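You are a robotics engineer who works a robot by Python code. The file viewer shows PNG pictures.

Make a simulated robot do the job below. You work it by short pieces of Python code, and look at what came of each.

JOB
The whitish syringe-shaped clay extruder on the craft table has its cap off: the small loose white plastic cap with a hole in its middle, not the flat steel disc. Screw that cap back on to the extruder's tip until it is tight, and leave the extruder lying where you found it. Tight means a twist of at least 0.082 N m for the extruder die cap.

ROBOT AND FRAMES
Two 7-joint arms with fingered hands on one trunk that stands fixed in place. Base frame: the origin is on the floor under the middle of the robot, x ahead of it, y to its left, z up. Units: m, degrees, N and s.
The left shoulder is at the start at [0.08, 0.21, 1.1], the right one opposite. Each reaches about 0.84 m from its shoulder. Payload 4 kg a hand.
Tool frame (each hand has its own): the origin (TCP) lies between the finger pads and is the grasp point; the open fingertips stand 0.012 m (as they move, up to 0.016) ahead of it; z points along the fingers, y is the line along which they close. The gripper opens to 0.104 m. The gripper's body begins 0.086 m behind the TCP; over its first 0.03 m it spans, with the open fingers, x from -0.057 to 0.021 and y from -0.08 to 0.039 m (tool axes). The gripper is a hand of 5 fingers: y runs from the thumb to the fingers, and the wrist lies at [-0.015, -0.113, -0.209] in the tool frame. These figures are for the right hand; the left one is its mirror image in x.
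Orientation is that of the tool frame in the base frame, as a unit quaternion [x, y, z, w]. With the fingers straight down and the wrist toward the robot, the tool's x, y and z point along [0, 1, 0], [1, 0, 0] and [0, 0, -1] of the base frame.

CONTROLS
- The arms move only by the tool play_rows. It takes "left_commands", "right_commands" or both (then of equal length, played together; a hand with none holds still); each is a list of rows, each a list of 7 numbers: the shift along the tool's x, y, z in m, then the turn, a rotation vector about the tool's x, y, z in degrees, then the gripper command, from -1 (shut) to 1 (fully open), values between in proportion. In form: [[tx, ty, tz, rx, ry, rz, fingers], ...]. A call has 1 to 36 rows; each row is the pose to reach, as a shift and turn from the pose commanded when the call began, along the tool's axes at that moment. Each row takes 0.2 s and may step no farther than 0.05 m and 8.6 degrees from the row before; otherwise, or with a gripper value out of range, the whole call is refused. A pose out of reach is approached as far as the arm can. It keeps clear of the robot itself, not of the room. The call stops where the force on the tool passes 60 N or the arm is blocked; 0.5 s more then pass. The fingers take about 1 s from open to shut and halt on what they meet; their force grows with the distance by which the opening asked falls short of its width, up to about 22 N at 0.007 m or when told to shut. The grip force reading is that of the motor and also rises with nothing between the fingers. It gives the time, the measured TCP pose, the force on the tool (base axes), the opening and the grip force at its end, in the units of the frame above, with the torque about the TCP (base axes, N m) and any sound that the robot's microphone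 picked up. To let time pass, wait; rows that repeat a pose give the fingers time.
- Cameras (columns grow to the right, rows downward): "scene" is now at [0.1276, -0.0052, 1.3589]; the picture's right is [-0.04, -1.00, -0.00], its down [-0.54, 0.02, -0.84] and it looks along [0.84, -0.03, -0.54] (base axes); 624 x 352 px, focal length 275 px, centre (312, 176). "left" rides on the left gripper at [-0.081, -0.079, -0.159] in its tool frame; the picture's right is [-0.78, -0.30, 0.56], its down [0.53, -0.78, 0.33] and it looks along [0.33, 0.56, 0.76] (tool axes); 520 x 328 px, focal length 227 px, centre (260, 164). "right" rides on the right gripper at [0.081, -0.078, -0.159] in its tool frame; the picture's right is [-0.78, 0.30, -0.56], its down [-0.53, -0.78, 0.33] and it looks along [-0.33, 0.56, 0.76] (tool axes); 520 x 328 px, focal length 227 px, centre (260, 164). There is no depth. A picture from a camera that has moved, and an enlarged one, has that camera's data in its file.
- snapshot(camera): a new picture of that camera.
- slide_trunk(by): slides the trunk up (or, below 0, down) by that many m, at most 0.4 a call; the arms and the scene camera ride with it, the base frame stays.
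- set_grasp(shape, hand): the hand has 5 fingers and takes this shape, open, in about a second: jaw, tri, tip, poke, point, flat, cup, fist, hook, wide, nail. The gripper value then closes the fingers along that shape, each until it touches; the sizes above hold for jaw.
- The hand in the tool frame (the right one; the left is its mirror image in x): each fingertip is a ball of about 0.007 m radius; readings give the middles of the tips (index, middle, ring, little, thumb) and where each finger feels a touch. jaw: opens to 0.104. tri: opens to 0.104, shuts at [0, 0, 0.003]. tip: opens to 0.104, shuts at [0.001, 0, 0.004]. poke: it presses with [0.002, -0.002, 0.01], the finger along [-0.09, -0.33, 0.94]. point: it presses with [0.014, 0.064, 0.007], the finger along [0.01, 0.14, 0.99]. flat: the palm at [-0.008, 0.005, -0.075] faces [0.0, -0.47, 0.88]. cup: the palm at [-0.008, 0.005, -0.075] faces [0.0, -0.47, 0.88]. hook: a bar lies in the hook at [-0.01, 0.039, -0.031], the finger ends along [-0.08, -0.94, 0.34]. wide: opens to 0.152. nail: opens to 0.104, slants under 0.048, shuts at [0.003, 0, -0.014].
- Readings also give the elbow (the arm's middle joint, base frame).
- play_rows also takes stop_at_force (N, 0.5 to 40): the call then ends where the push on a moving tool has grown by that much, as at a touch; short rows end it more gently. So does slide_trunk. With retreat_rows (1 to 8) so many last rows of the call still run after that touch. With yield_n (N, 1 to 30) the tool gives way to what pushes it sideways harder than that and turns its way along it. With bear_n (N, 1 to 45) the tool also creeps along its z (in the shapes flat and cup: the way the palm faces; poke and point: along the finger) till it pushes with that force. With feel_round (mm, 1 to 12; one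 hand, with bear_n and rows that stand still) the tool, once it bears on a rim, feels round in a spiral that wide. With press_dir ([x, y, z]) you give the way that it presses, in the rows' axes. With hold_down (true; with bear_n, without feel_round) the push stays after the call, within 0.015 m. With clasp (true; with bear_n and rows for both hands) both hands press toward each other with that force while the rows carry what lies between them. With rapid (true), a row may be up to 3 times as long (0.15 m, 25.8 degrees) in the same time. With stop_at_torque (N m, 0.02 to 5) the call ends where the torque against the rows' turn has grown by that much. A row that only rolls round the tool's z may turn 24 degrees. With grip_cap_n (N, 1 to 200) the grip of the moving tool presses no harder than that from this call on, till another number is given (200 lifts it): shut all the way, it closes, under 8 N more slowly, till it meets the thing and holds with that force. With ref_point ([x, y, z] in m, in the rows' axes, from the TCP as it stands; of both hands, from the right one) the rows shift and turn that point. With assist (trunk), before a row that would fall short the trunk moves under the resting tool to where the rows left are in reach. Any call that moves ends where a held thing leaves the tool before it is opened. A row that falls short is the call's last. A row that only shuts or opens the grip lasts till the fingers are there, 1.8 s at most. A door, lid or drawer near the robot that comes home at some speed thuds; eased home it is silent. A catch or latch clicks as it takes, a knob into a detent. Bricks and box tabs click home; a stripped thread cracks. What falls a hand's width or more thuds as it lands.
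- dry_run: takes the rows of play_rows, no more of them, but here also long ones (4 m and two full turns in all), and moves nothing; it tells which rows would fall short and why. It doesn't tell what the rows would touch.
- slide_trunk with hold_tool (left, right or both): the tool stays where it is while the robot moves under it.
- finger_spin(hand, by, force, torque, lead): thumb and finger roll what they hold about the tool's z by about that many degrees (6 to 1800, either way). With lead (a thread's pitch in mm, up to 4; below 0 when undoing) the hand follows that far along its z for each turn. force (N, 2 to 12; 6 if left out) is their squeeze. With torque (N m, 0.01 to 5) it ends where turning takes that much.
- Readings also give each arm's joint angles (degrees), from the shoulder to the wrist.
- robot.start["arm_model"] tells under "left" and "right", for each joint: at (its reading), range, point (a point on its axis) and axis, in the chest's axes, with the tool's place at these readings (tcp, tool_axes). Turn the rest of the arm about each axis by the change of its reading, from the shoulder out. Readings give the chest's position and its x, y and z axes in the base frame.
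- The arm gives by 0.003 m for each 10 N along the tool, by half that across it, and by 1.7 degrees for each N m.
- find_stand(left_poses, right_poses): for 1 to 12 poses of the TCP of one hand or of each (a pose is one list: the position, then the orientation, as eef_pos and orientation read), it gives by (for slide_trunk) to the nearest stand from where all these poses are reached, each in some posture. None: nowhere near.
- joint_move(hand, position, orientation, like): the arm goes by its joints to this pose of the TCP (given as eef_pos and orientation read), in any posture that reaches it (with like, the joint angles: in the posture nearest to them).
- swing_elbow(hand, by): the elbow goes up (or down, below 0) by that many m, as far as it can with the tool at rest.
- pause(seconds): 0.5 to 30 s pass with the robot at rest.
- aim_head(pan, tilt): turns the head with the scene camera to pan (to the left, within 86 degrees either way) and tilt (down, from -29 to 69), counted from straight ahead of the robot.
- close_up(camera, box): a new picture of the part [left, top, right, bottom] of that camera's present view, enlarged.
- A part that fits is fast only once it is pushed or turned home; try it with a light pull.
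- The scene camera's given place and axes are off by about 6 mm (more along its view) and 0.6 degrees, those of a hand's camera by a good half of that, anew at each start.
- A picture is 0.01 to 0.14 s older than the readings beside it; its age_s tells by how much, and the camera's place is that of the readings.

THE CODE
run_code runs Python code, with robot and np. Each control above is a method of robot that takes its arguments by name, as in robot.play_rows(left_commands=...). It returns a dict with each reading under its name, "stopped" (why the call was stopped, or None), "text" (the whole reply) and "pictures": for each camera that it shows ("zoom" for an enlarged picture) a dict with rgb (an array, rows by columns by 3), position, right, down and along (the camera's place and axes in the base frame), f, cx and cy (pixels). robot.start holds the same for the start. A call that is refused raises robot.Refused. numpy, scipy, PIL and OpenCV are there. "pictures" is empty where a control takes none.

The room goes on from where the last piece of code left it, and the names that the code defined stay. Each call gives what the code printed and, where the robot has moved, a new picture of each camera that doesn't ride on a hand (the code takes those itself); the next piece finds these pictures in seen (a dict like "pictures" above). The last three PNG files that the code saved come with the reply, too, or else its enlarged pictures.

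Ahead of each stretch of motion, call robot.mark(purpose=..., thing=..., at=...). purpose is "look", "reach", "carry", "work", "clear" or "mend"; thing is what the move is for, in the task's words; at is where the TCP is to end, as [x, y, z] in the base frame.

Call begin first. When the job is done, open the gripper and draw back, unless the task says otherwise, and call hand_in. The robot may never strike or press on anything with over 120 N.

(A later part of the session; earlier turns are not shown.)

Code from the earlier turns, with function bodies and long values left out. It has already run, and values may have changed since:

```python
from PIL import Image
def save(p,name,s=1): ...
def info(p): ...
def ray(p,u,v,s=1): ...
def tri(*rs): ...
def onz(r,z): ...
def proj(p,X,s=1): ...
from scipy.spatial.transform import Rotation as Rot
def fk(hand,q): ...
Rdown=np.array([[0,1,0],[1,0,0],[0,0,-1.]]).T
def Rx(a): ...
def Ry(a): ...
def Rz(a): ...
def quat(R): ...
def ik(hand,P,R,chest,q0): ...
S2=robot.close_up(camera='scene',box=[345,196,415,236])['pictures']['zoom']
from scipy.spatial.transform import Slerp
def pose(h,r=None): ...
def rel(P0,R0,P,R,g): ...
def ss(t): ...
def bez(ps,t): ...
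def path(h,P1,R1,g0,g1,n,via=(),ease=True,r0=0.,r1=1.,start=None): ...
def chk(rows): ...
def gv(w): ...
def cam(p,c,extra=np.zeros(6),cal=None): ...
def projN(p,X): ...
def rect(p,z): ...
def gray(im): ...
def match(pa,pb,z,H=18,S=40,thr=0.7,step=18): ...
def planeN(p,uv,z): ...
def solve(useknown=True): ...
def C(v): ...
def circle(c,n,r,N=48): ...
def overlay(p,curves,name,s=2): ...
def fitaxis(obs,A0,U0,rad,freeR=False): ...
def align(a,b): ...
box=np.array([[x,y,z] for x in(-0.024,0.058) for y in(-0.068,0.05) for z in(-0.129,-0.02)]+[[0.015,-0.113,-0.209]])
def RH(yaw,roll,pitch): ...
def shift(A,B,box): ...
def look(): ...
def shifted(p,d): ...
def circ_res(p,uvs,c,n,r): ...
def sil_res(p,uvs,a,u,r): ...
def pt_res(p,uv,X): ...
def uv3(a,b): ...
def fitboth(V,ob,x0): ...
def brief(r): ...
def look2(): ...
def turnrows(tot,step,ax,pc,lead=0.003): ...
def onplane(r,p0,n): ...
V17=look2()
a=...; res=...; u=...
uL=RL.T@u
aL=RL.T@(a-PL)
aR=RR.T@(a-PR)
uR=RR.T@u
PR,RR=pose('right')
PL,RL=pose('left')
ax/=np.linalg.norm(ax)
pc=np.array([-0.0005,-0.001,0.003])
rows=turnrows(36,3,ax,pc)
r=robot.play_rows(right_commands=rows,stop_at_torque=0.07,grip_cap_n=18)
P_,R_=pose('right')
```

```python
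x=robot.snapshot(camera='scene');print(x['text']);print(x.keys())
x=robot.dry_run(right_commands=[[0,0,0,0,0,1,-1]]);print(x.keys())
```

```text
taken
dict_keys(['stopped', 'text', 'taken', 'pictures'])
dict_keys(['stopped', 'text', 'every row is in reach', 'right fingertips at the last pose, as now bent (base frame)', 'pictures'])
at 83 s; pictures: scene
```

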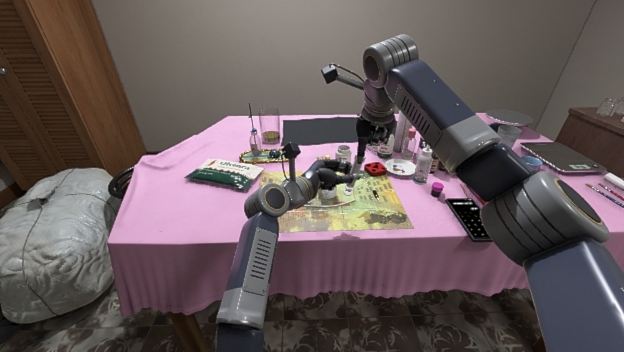

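```python
PR,RR=pose('right');PL,RL=pose('left')
ax=np.array([0.065,0.0,1.]);ax/=np.linalg.norm(ax);pc=np.array([-0.001,-0.001,0.003])
rows=turnrows(22,2,ax,pc)
print(robot.dry_run(right_commands=rows)['text'].split('\n')[0])
r=robot.play_rows(right_commands=rows,stop_at_torque=0.055,grip_cap_n=20);last=r;brief(r)
P_,R_=pose('right');print(RR.T@(P_-PR),Rot.from_matrix(RR.T@R_).as_rotvec(degrees=True),r['right_joint angles']);print(r['text'].split('head pan')[-1])
print(r['right_fingertips'],r['left_fingertips'])
uw=-(R_@ax);print('twist',np.array(r['right_torque'])@uw,-np.array(r['left_torque'])@uw)
V20=look2()
```

```text
every row is in reach
t 86.4 stopped in row 6 (right hand): the torque grew by the amount asked; the commanded pose is now the measured one
left [0.6835, -0.1293, 0.9083] F [1.4, -0.8, 1.1] T [-0.01, 0.01, -0.12] w 0.0197 20.2 [[-0.0085, 0.0124, 0.003], [0.0078, 0.0121, 0.0023], [-0.0003, -0.0075, 0.0021]]
right [0.6913, -0.1414, 0.9521] F [0.0, 0.7, -0.4] T [0.03, -0.02, 0.17] w 0.0201 20.0 [[0.0005, 0.012, 0.0038], [0.0012, -0.0132, 0.003]]
[-0.0013  0.0008  0.0006] [ 0.897  -0.0345  9.9859] [7.5, 100.7, -60.8, 34.4, 52.2, -95.3, 51.6]
, tilt: [-2.2, 32.7]
stopped in row 6 (right hand): the torque grew by the amount asked; the commanded pose is now the measured one
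[[0.0016, 0.0153, 0.0039], [-0.0084, -0.0018, -0.0578], [-0.0258, -0.0047, -0.0649], [-0.0373, -0.0057, -0.0708], [0.0001, -0.0166, 0.0033]] [[-0.0079, 0.0179, 0.0038], [0.0081, 0.0153, 0.0039], [0.0251, -0.0039, -0.0649], [0.0373, -0.0047, -0.0711], [0.0002, -0.0125, 0.0002]]
twist 0.17221882122272042 0.11969196121569695
at 86 s; pictures: scene, a.png, b.png, c.png
```

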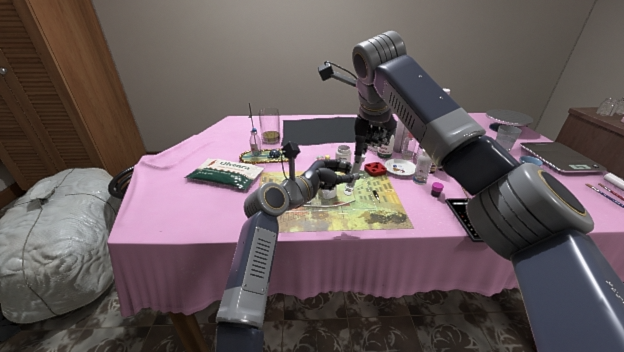

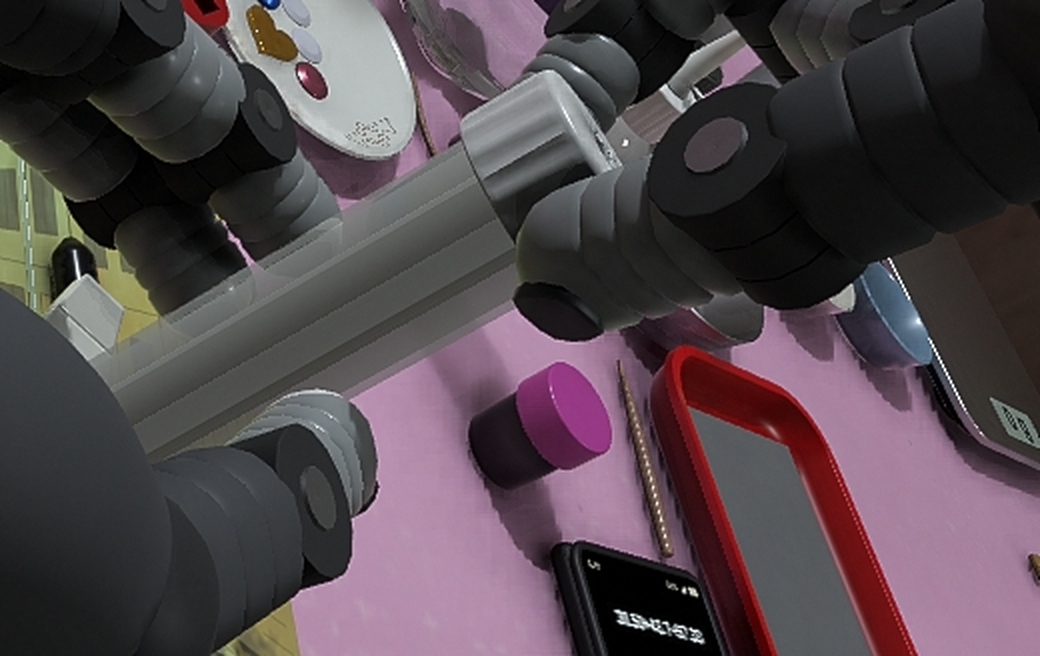

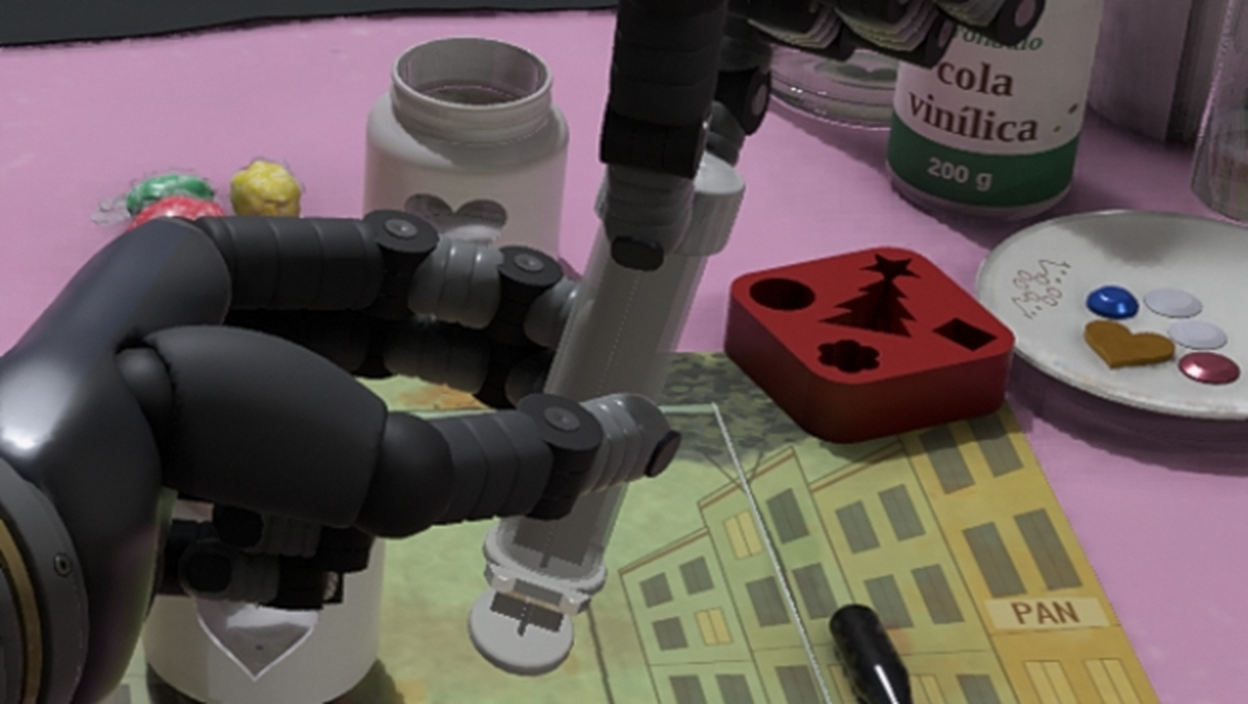

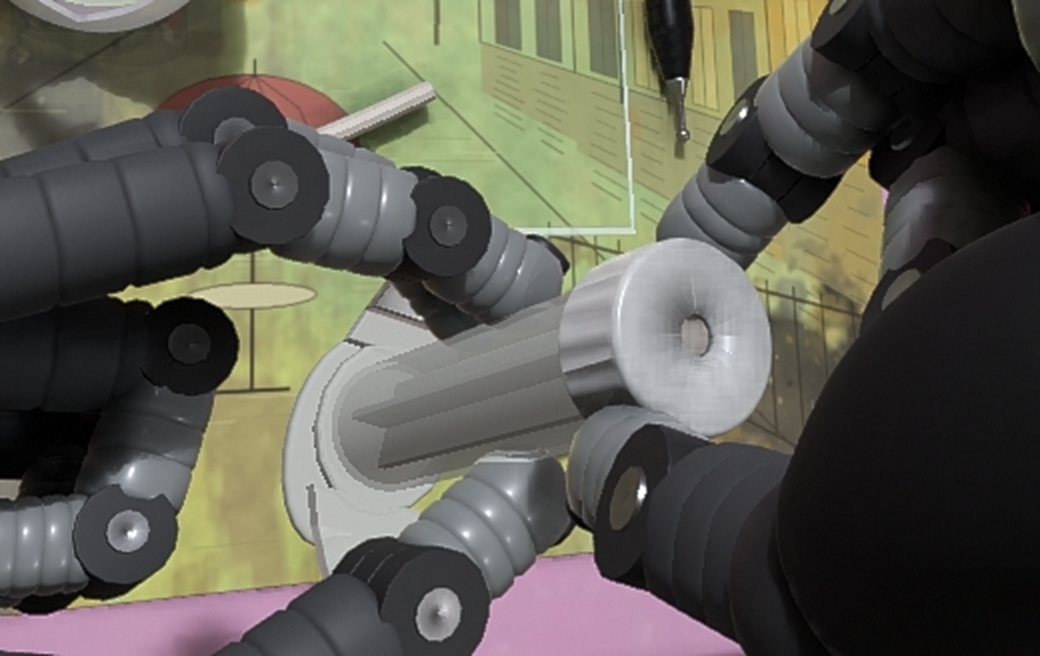

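```python
PR,RR=pose('right')
Pp=np.array([0.43,-0.335,0.96])
robot.mark(purpose='clear',thing='white plastic cap',at=Pp.tolist())
up=-RR[:,2]
rows=[[0,0,0,0,0,0,gv(0.034)],[0,0,-0.004,0,0,0,gv(0.042)],[0,0,-0.016,0,0,0,gv(0.046)]]
P1=PR+up*0.016
sl=Slerp([0,1],Rot.from_matrix([RR,Rdown]))
for i in range(1,13):
    t_=i/12;s_=0.6*t_+0.4*(1-(1-t_)**2) if False else (0.55*t_+0.45*ss(t_))
    rows.append(rel(PR,RR,bez([P1,P1+up*0.06+[0,-0.03,0],[0.58,-0.31,1.02],Pp],s_),sl(s_).as_matrix(),gv(0.046+0.058*s_)))
for row in rows: row[6]=min(row[6],1.0)
print(chk(rows));t_=robot.dry_run(right_commands=rows)['text'].split('\n')[0];print(t_)
if t_.startswith('every'):
    r=robot.play_rows(right_commands=rows);last=r;brief(r);print(r['text'].split('head pan')[-1],r['left_fingertips'])
    V21=look2()
    Lc=robot.close_up(camera='left',box=[285,160,345,210])['pictures']['zoom'];save(Lc,'c.png',2)
```

```text
(np.float64(0.0412), np.float64(3.23))
every row is in reach
t 90.6 None
left [0.6833, -0.1284, 0.9088] F [0.7, -0.3, 1.0] T [0.0, 0.01, 0.01] w 0.0192 20.2 [[-0.0082, 0.0118, 0.003], [0.0076, 0.011, 0.0027], [0.0001, -0.009, 0.0018]]
right [0.4301, -0.3344, 0.9587] F [-0.6, 0.1, 0.0] T [-0.04, 0.01, -0.03] w 0.0952 0.1 []
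, tilt: [-2.2, 32.7] [[-0.0081, 0.0171, 0.0028], [0.0083, 0.0166, 0.0026], [0.0251, -0.0039, -0.0649], [0.0373, -0.0047, -0.0711], [0.0001, -0.0142, 0.0022]]
at 95 s; pictures: scene, a.png, b.png, c.png
```

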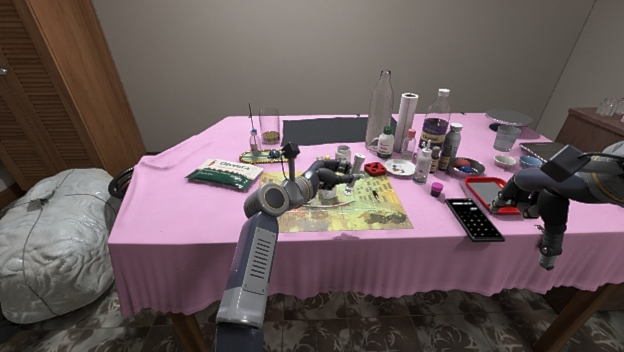

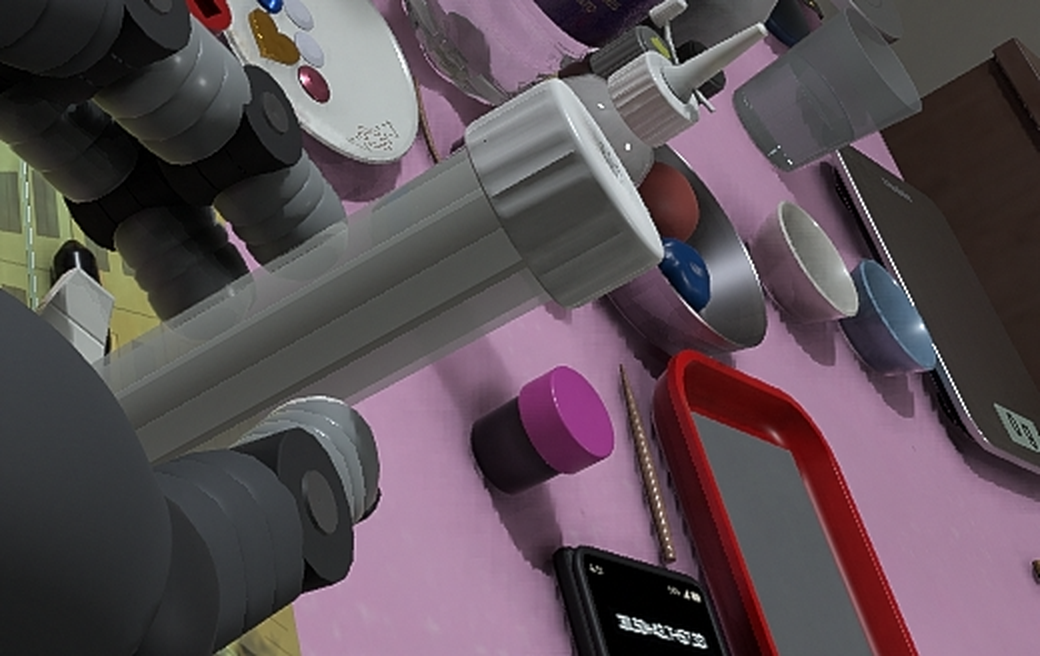

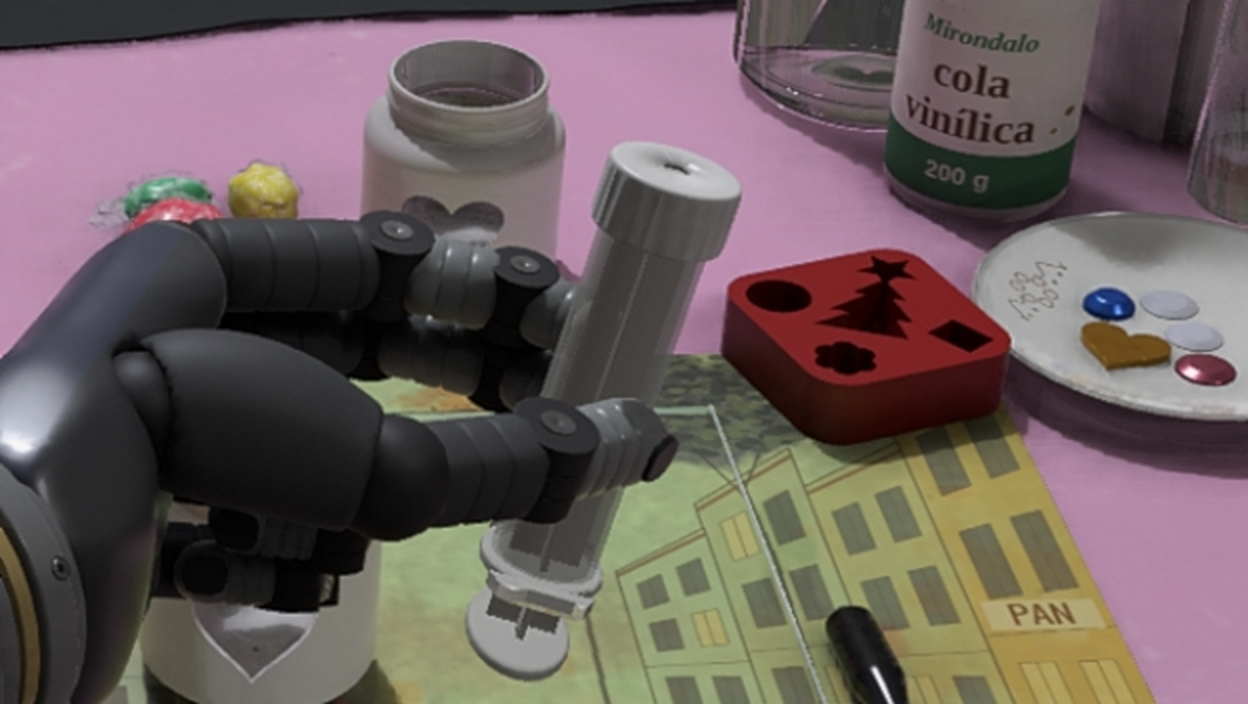

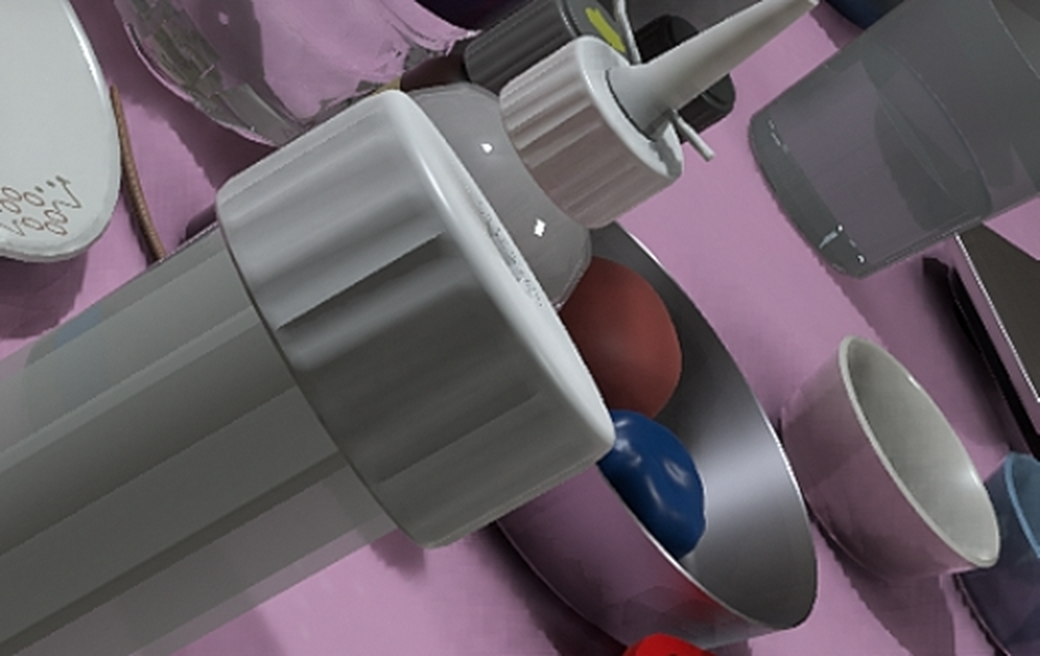

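```python
PL,RL=pose('left')
a,u,rr,res=fitaxis([(V21[0],[(110,353),(380,201),(455,157),(350,393),(450,343),(540,296)]),(V21[1],[(596,235),(563,325),(545,385),(699,272),(668,360),(606,540)])],np.array([0.684,-0.132,0.925]),[0.08,-0.2,0.97],0.0103,True)
uL=RL.T@u;aL=RL.T@(a-PL);cLc=aL-uL*aL[0]/uL[0];print(res,'in left',uL,cLc)
top=tri(ray(V21[0],617,172,2),(a,u))[0];dtop=(RL.T@(top-PL)-cLc)@uL;print('cap top from grip',dtop)
uw=np.array([0.012,-1,-0.005]);uw/=np.linalg.norm(uw)
R0p=RH(0,5,8);RP=align(R0p@uL,uw)@R0p
cWp=np.array([0.6835,-0.232+(dtop-0.003),0.7753]);PP=cWp-RP@cLc
print(PP,RP)
rows=path('left',PP+[0,0,0.012],RP,-1,-1,20,via=[PL+[0,-0.03,-0.01],PP+[0,0.005,0.07]],r1=0.9)
print(chk(rows))
for row in rows[::3]+[rows[-1]]:
    P_=PL+RL@row[:3];R_=RL@Rot.from_rotvec(row[3:6],degrees=True).as_matrix()
    W=P_+box@R_.T;print(P_,W[:8,2].min().round(3),W[8],(P_+R_@(cLc-uL*0.052))[2].round(3))
t_=robot.dry_run(left_commands=rows+[rel(PL,RL,PP-[0,0,0.003],RP,-1)])['text'].split('\n')[0];print(t_)
if t_.startswith('every') and abs(cLc[2]+0.0015)<0.003:
    robot.mark(purpose='carry',thing='clay extruder',at=PP.tolist())
    r=robot.play_rows(left_commands=rows);last=r;brief(r);print(r['left_joint angles'],pose('left')[0]-PP)
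    Lq=robot.close_up(camera='left',box=[200,140,370,270])['pictures']['zoom'];save(Lq,'a.png',2)
    Rq0=robot.snapshot(camera='right')['pictures']['right'];c=proj(Rq0,cWp)
    Rq=robot.close_up(camera='right',box=[int(c[0]-55),max(0,int(c[1]-45)),int(c[0]+55),int(c[1]+40)])['pictures']['zoom'];save(Rq,'b.png',2)
```

```text
[-0.2 -0.4 -0.3 -0.5 -0.2 -0.2  0.   0.6  0.3  0.4  0.3  0.3 -0.1 -0.
  0.  -0.  -0. ] in left [-0.9973 -0.0114  0.0729] [ 0.      0.0006 -0.0004]
cap top from grip 0.048549499464145655
[ 0.683  -0.1865  0.7748] [[-0.0131  0.99    0.1405]
 [ 0.9975  0.0226 -0.0663]
 [-0.0688  0.1393 -0.9879]]
(np.float64(0.0096), np.float64(5.35))
[ 0.6833 -0.131   0.9078] 0.853 [0.5442 0.0591 0.9427] 0.858
[ 0.6833 -0.1416  0.9013] 0.854 [0.5449 0.0399 0.9693] 0.855
[ 0.6832 -0.1544  0.8874] 0.851 [0.5453 0.0065 0.9959] 0.848
[ 0.6832 -0.1668  0.8658] 0.841 [ 0.545  -0.0399  1.0124] 0.837
[ 0.6831 -0.1767  0.8393] 0.828 [ 0.5438 -0.0928  1.0133] 0.824
[ 0.683  -0.183   0.8129] 0.815 [ 0.5422 -0.1424  1.0005] 0.81
[ 0.683  -0.186   0.7918] 0.798 [ 0.5416 -0.1598  0.9815] 0.793
[ 0.683  -0.1865  0.7868] 0.793 [ 0.5416 -0.1602  0.9765] 0.788
every row is in reach
t 103.0 None
left [0.6835, -0.1878, 0.7862] F [-1.0, -0.4, -0.4] T [0.0, 0.01, -0.02] w 0.0184 20.1 [[-0.0075, 0.011, 0.0049], [0.0084, 0.0114, 0.0031], [-0.001, -0.0087, 0.0015]]
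right [0.4297, -0.3344, 0.9589] F [0.7, 0.3, 0.1] T [0.01, 0.0, -0.01] w 0.0952 0.1 []
[-37.1, 80.5, -12.9, 14.9, -17.0, -59.8, 49.8] [ 0.0005 -0.0013  0.0114]
at 106 s; pictures: scene, a.png, b.png
```

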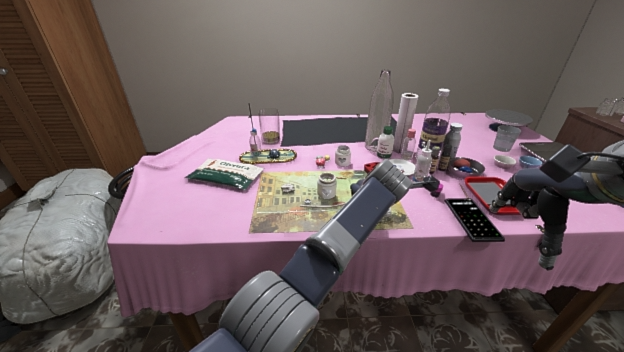

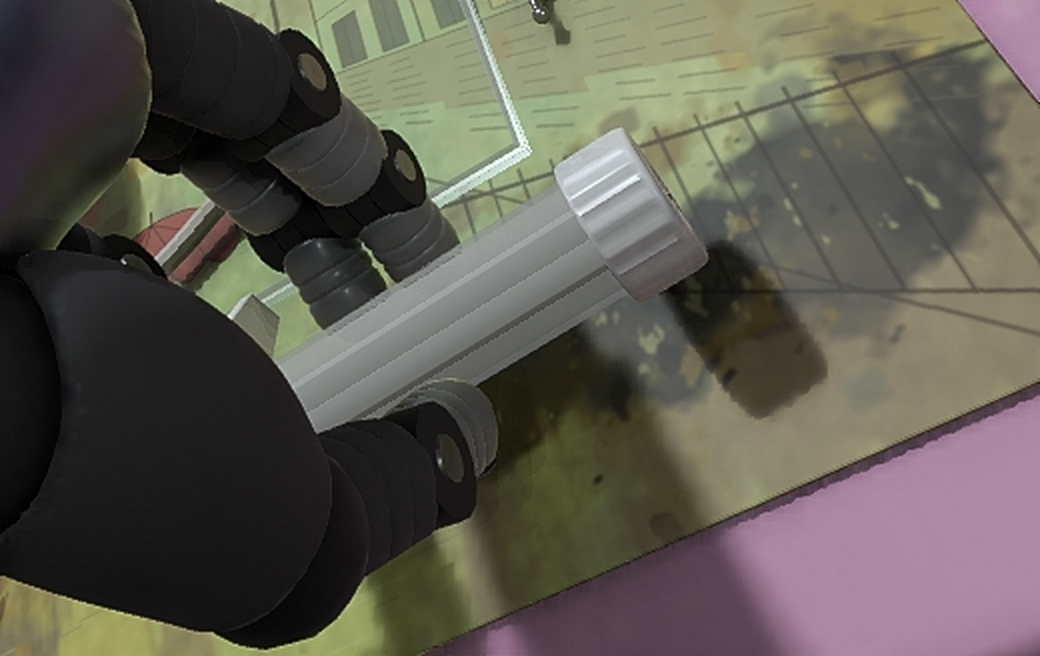

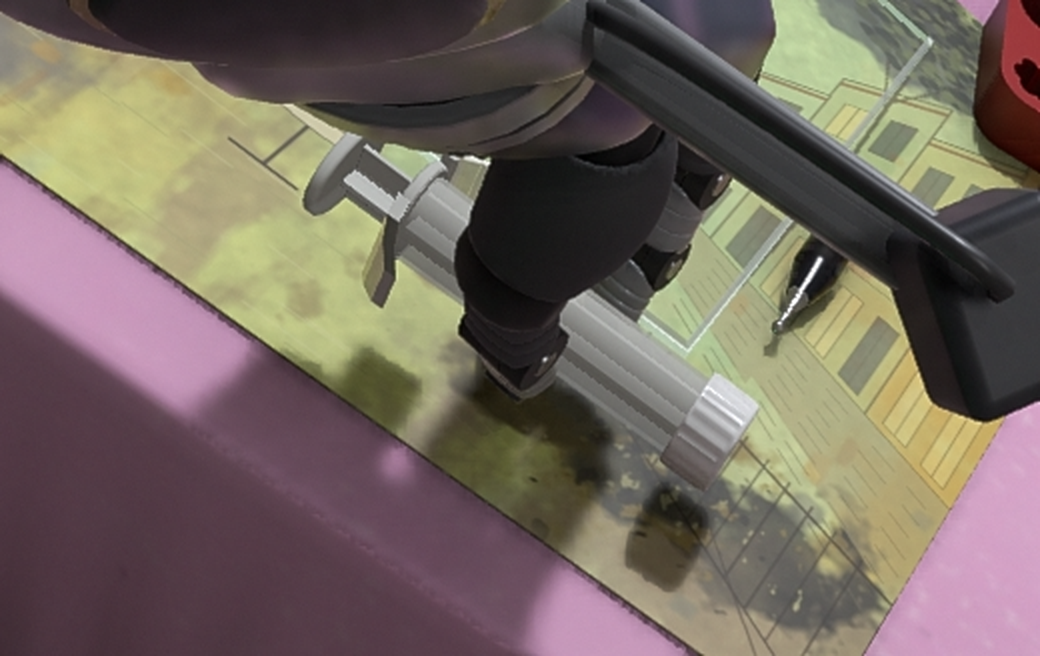

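```python
P,R=pose('left')
rows=[rel(P,R,P+np.array([0,0.001*k/0.014,-k]),R,-1) for k in (0.004,0.007,0.009,0.011,0.0125,0.014,0.0155)]
r=robot.play_rows(left_commands=rows,stop_at_force=1.8);last=r;brief(r)
P,R=pose('left')
if P[2]<0.779:
    robot.mark(purpose='clear',thing='clay extruder',at=(P+[0,0,0.002]).tolist())
    rows=[rel(P,R,P+[0,0,dz],R,gv(w)) for dz,w in ((0,0.021),(0.0005,0.025),(0.0012,0.030),(0.002,0.036))]
    r=robot.play_rows(left_commands=rows);last=r;brief(r)
Lq=robot.close_up(camera='left',box=[200,140,370,270])['pictures']['zoom'];save(Lq,'a.png',2)
Rq=robot.close_up(camera='right',box=[int(c[0]-55),max(0,int(c[1]-45)),int(c[0]+55),int(c[1]+40)])['pictures']['zoom'];save(Rq,'b.png',2)
```

```text
t 109.6 stopped in row 7 (left hand): the force on the tool changed by as much as was asked; the commanded pose now lies on the row's line, as far along as the tool got
left [0.6847, -0.1863, 0.7756] F [0.1, 0.7, 0.2] T [0.01, 0.01, 0.01] w 0.0185 20.2 [[-0.0093, 0.0112, 0.0036], [0.008, 0.0112, 0.0028], [-0.0012, -0.0097, 0.0025]]
right [0.4298, -0.3344, 0.9588] F [-0.1, 1.3, -0.9] T [-0.03, -0.05, -0.02] w 0.0952 0.1 []
t 111.9 None
left [0.6844, -0.187, 0.7766] F [0.7, 0.1, -1.2] T [-0.02, 0.03, 0.02] w 0.0376 0.1 []
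right [0.4297, -0.3344, 0.9589] F [0.6, -0.7, -0.4] T [0.0, 0.0, 0.01] w 0.0952 0.0 []
at 114 s; pictures: scene, a.png, b.png
```

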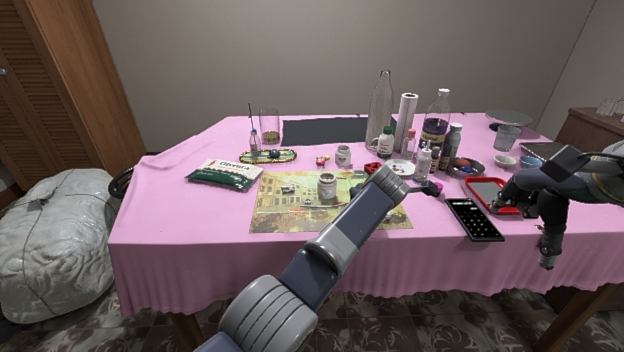

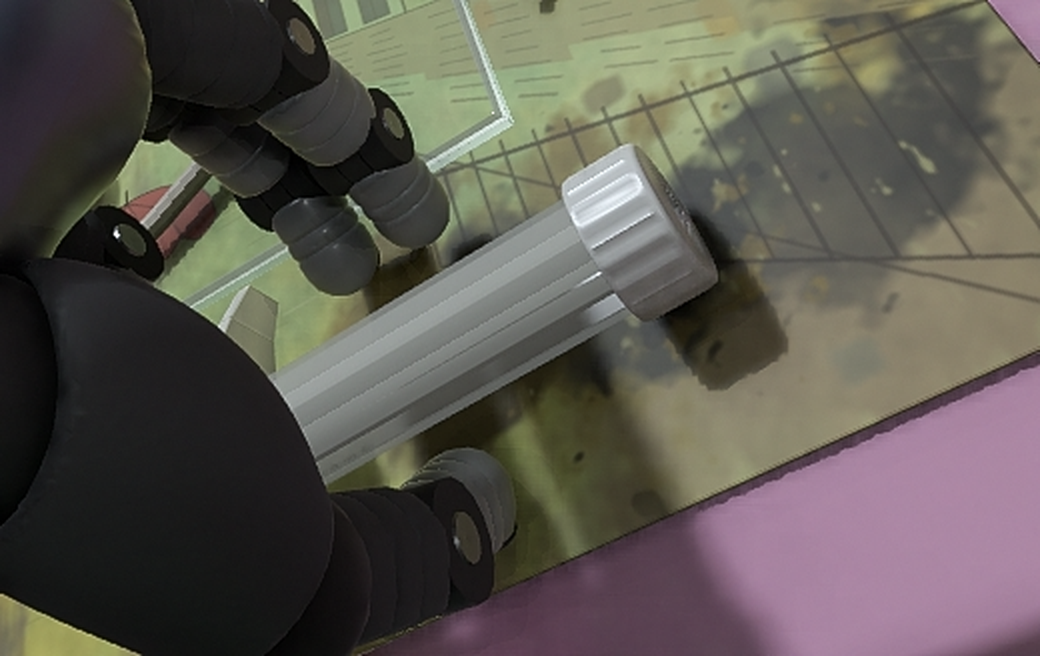

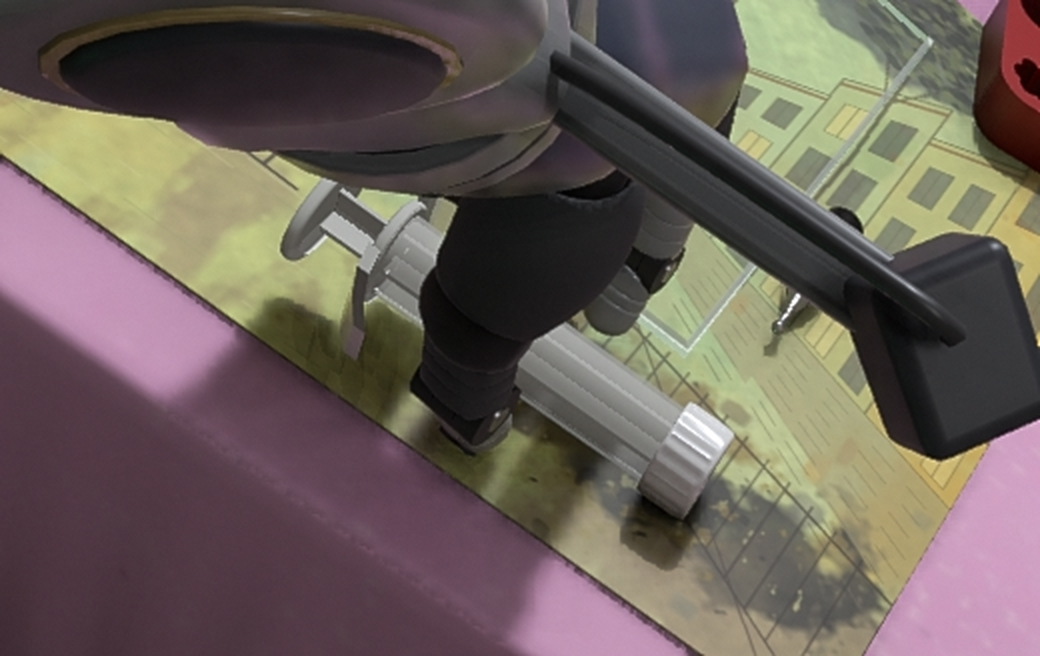

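```python
P,R=pose('left');Pe=np.array([0.56,0.09,0.93])
robot.mark(purpose='clear',thing='clay extruder',at=Pe.tolist())
rows=path('left',Pe,Rdown,gv(0.037),1,14,via=[P-R[:,2]*0.09,[0.63,-0.09,0.92]],r0=0.1)
for row in rows[:2]:row[6]=gv(0.039)
print(chk(rows));t_=robot.dry_run(left_commands=rows)['text'].split('\n')[0];print(t_)
if t_.startswith('every'):
    r=robot.play_rows(left_commands=rows);last=r;brief(r);print(r['text'].split('head pan')[-1])
Se=robot.close_up(camera='scene',box=[345,196,415,236])['pictures']['zoom'];save(Se,'a.png',2)
Sw=robot.close_up(camera='scene',box=[245,150,445,240])['pictures']['zoom'];save(Sw,'b.png',2)
Image.fromarray(np.dstack([S2['rgb'][...,1],Se['rgb'][...,1],Se['rgb'][...,1]]).astype(np.uint8)).resize((1248,704),Image.LANCZOS).save('c.png')
```

```text
(np.float64(0.0359), np.float64(0.89))
every row is in reach
t 118.9 None
left [0.5586, 0.091, 0.9295] F [0.0, 0.4, 0.2] T [-0.01, 0.0, 0.0] w 0.0948 0.2 []
right [0.4297, -0.3344, 0.9589] F [0.3, 0.1, 1.4] T [-0.01, -0.02, 0.01] w 0.0952 0.1 []
, tilt: [-2.2, 32.7]
at 121 s; pictures: scene, a.png, b.png, c.png
```

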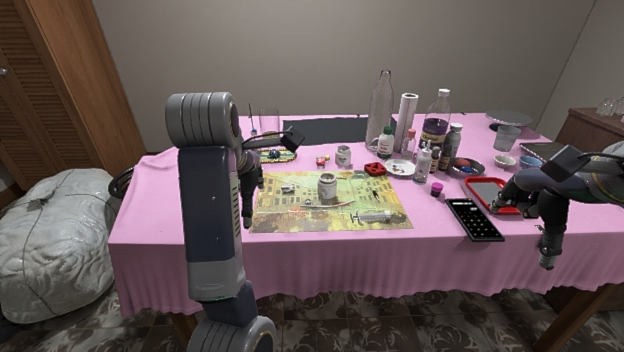

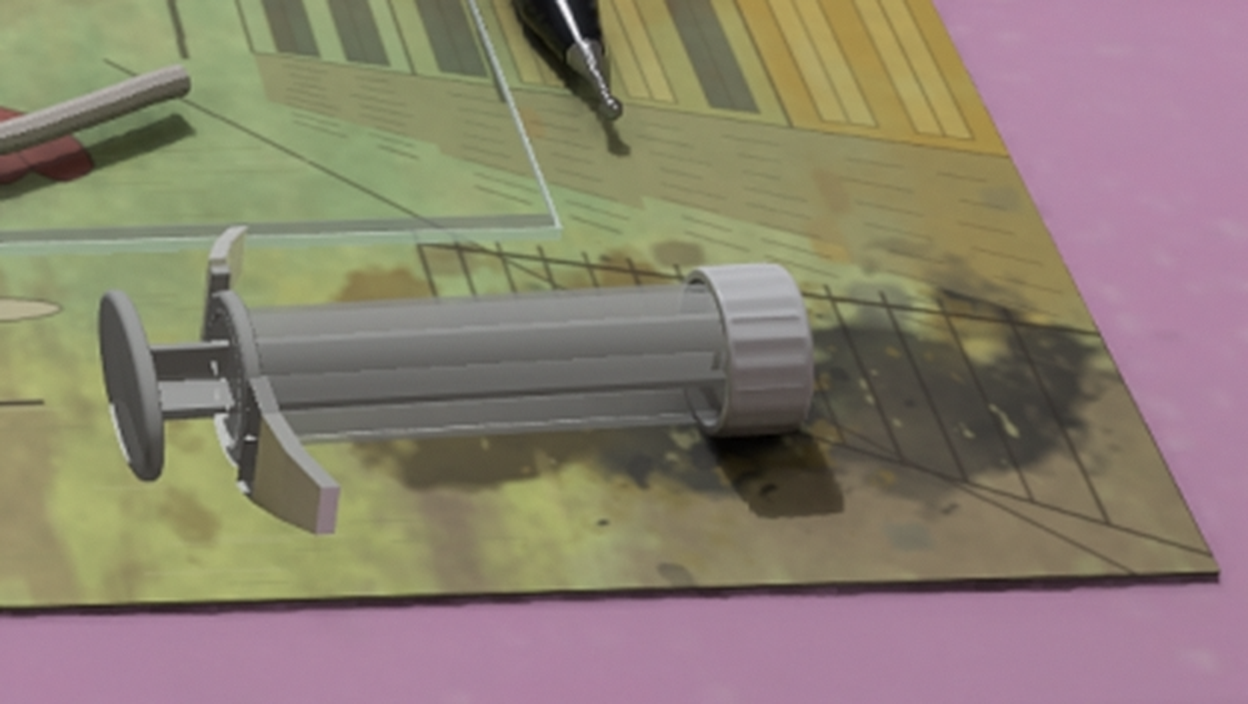

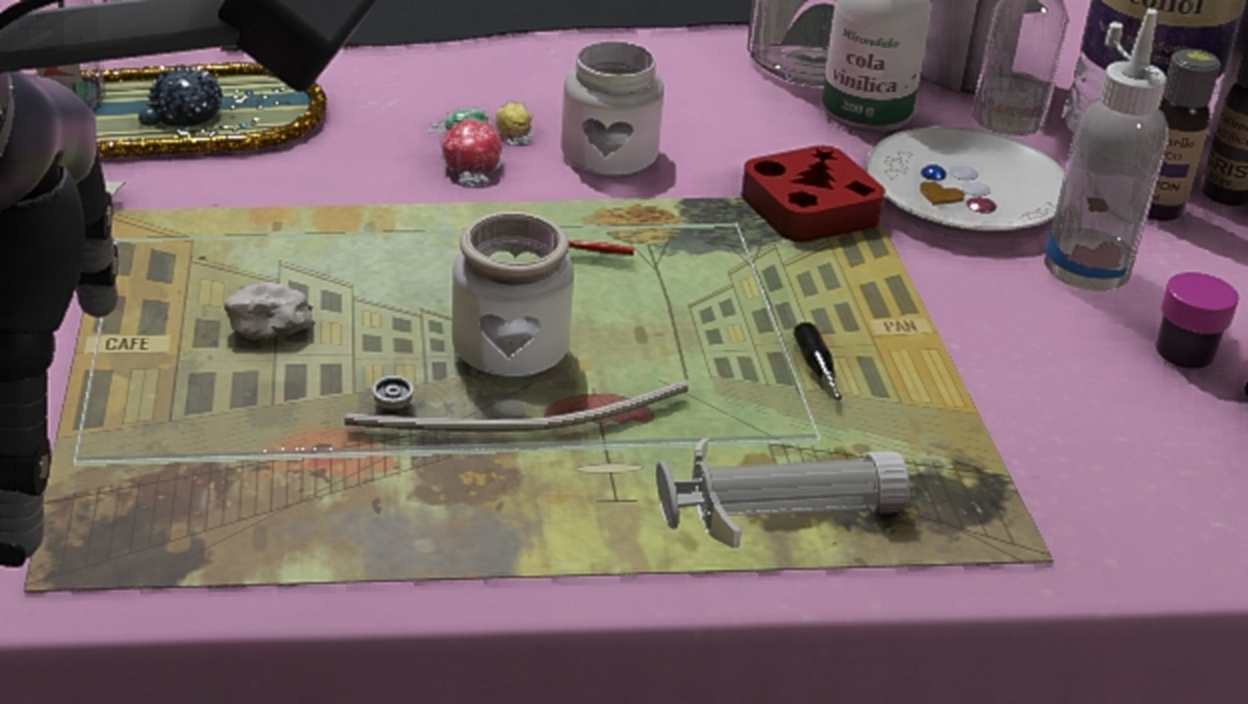

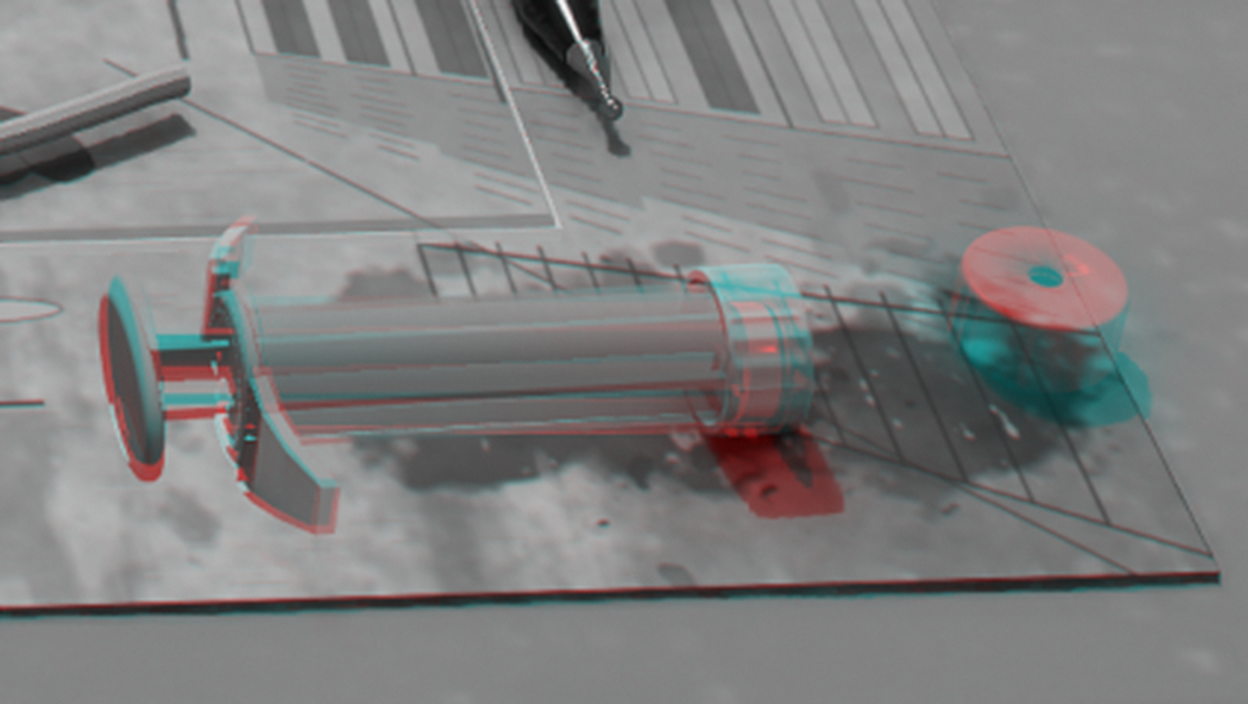

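```python
Se2=robot.close_up(camera='scene',box=[345,196,415,236])['pictures']['zoom'];save(Se2,'a.png',2)
print(shift(Se,Se2,(680,250,830,450)),shift(Se,Se2,(240,420,360,545)),shift(Se,Se2,(90,280,180,490)))
```

```text
(array([-0.07, -0.03], dtype=float32), 1.0) (array([-0.09,  0.06], dtype=float32), 1.0) (array([-0.08,  0.01], dtype=float32), 1.0)
at 123 s; pictures: a.png
```

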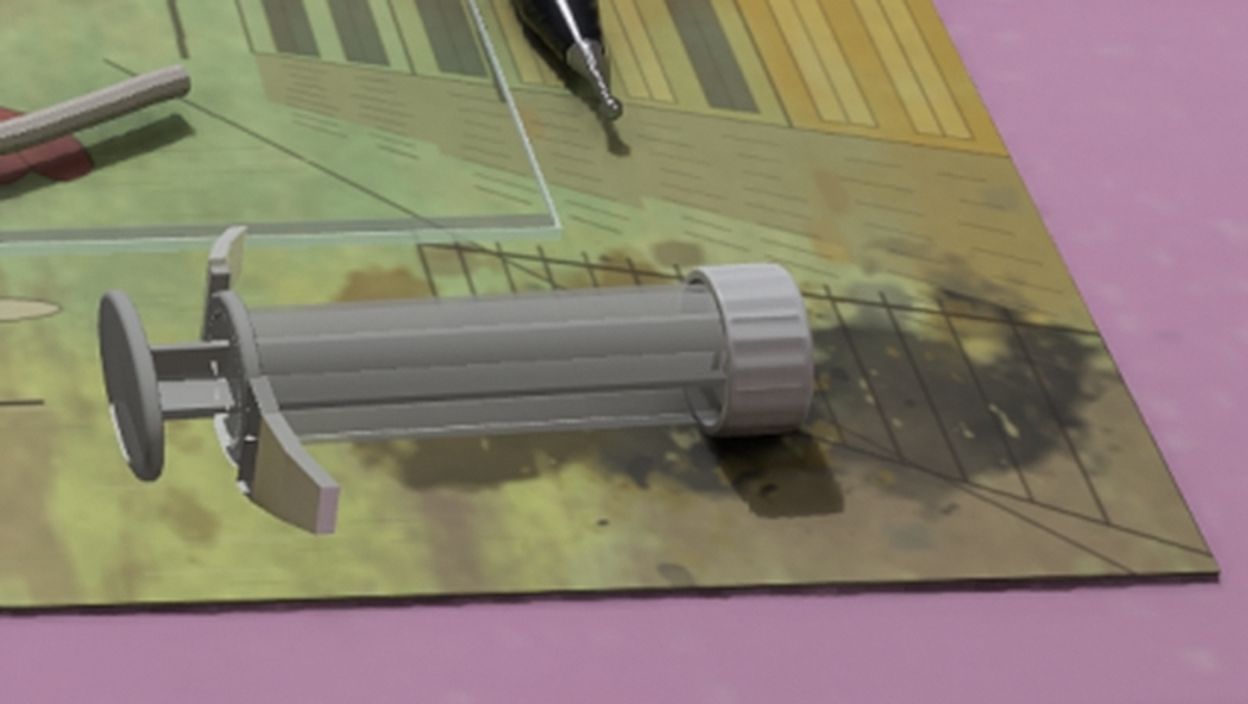

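Request:
hand_in()

```text
Handed in.
```

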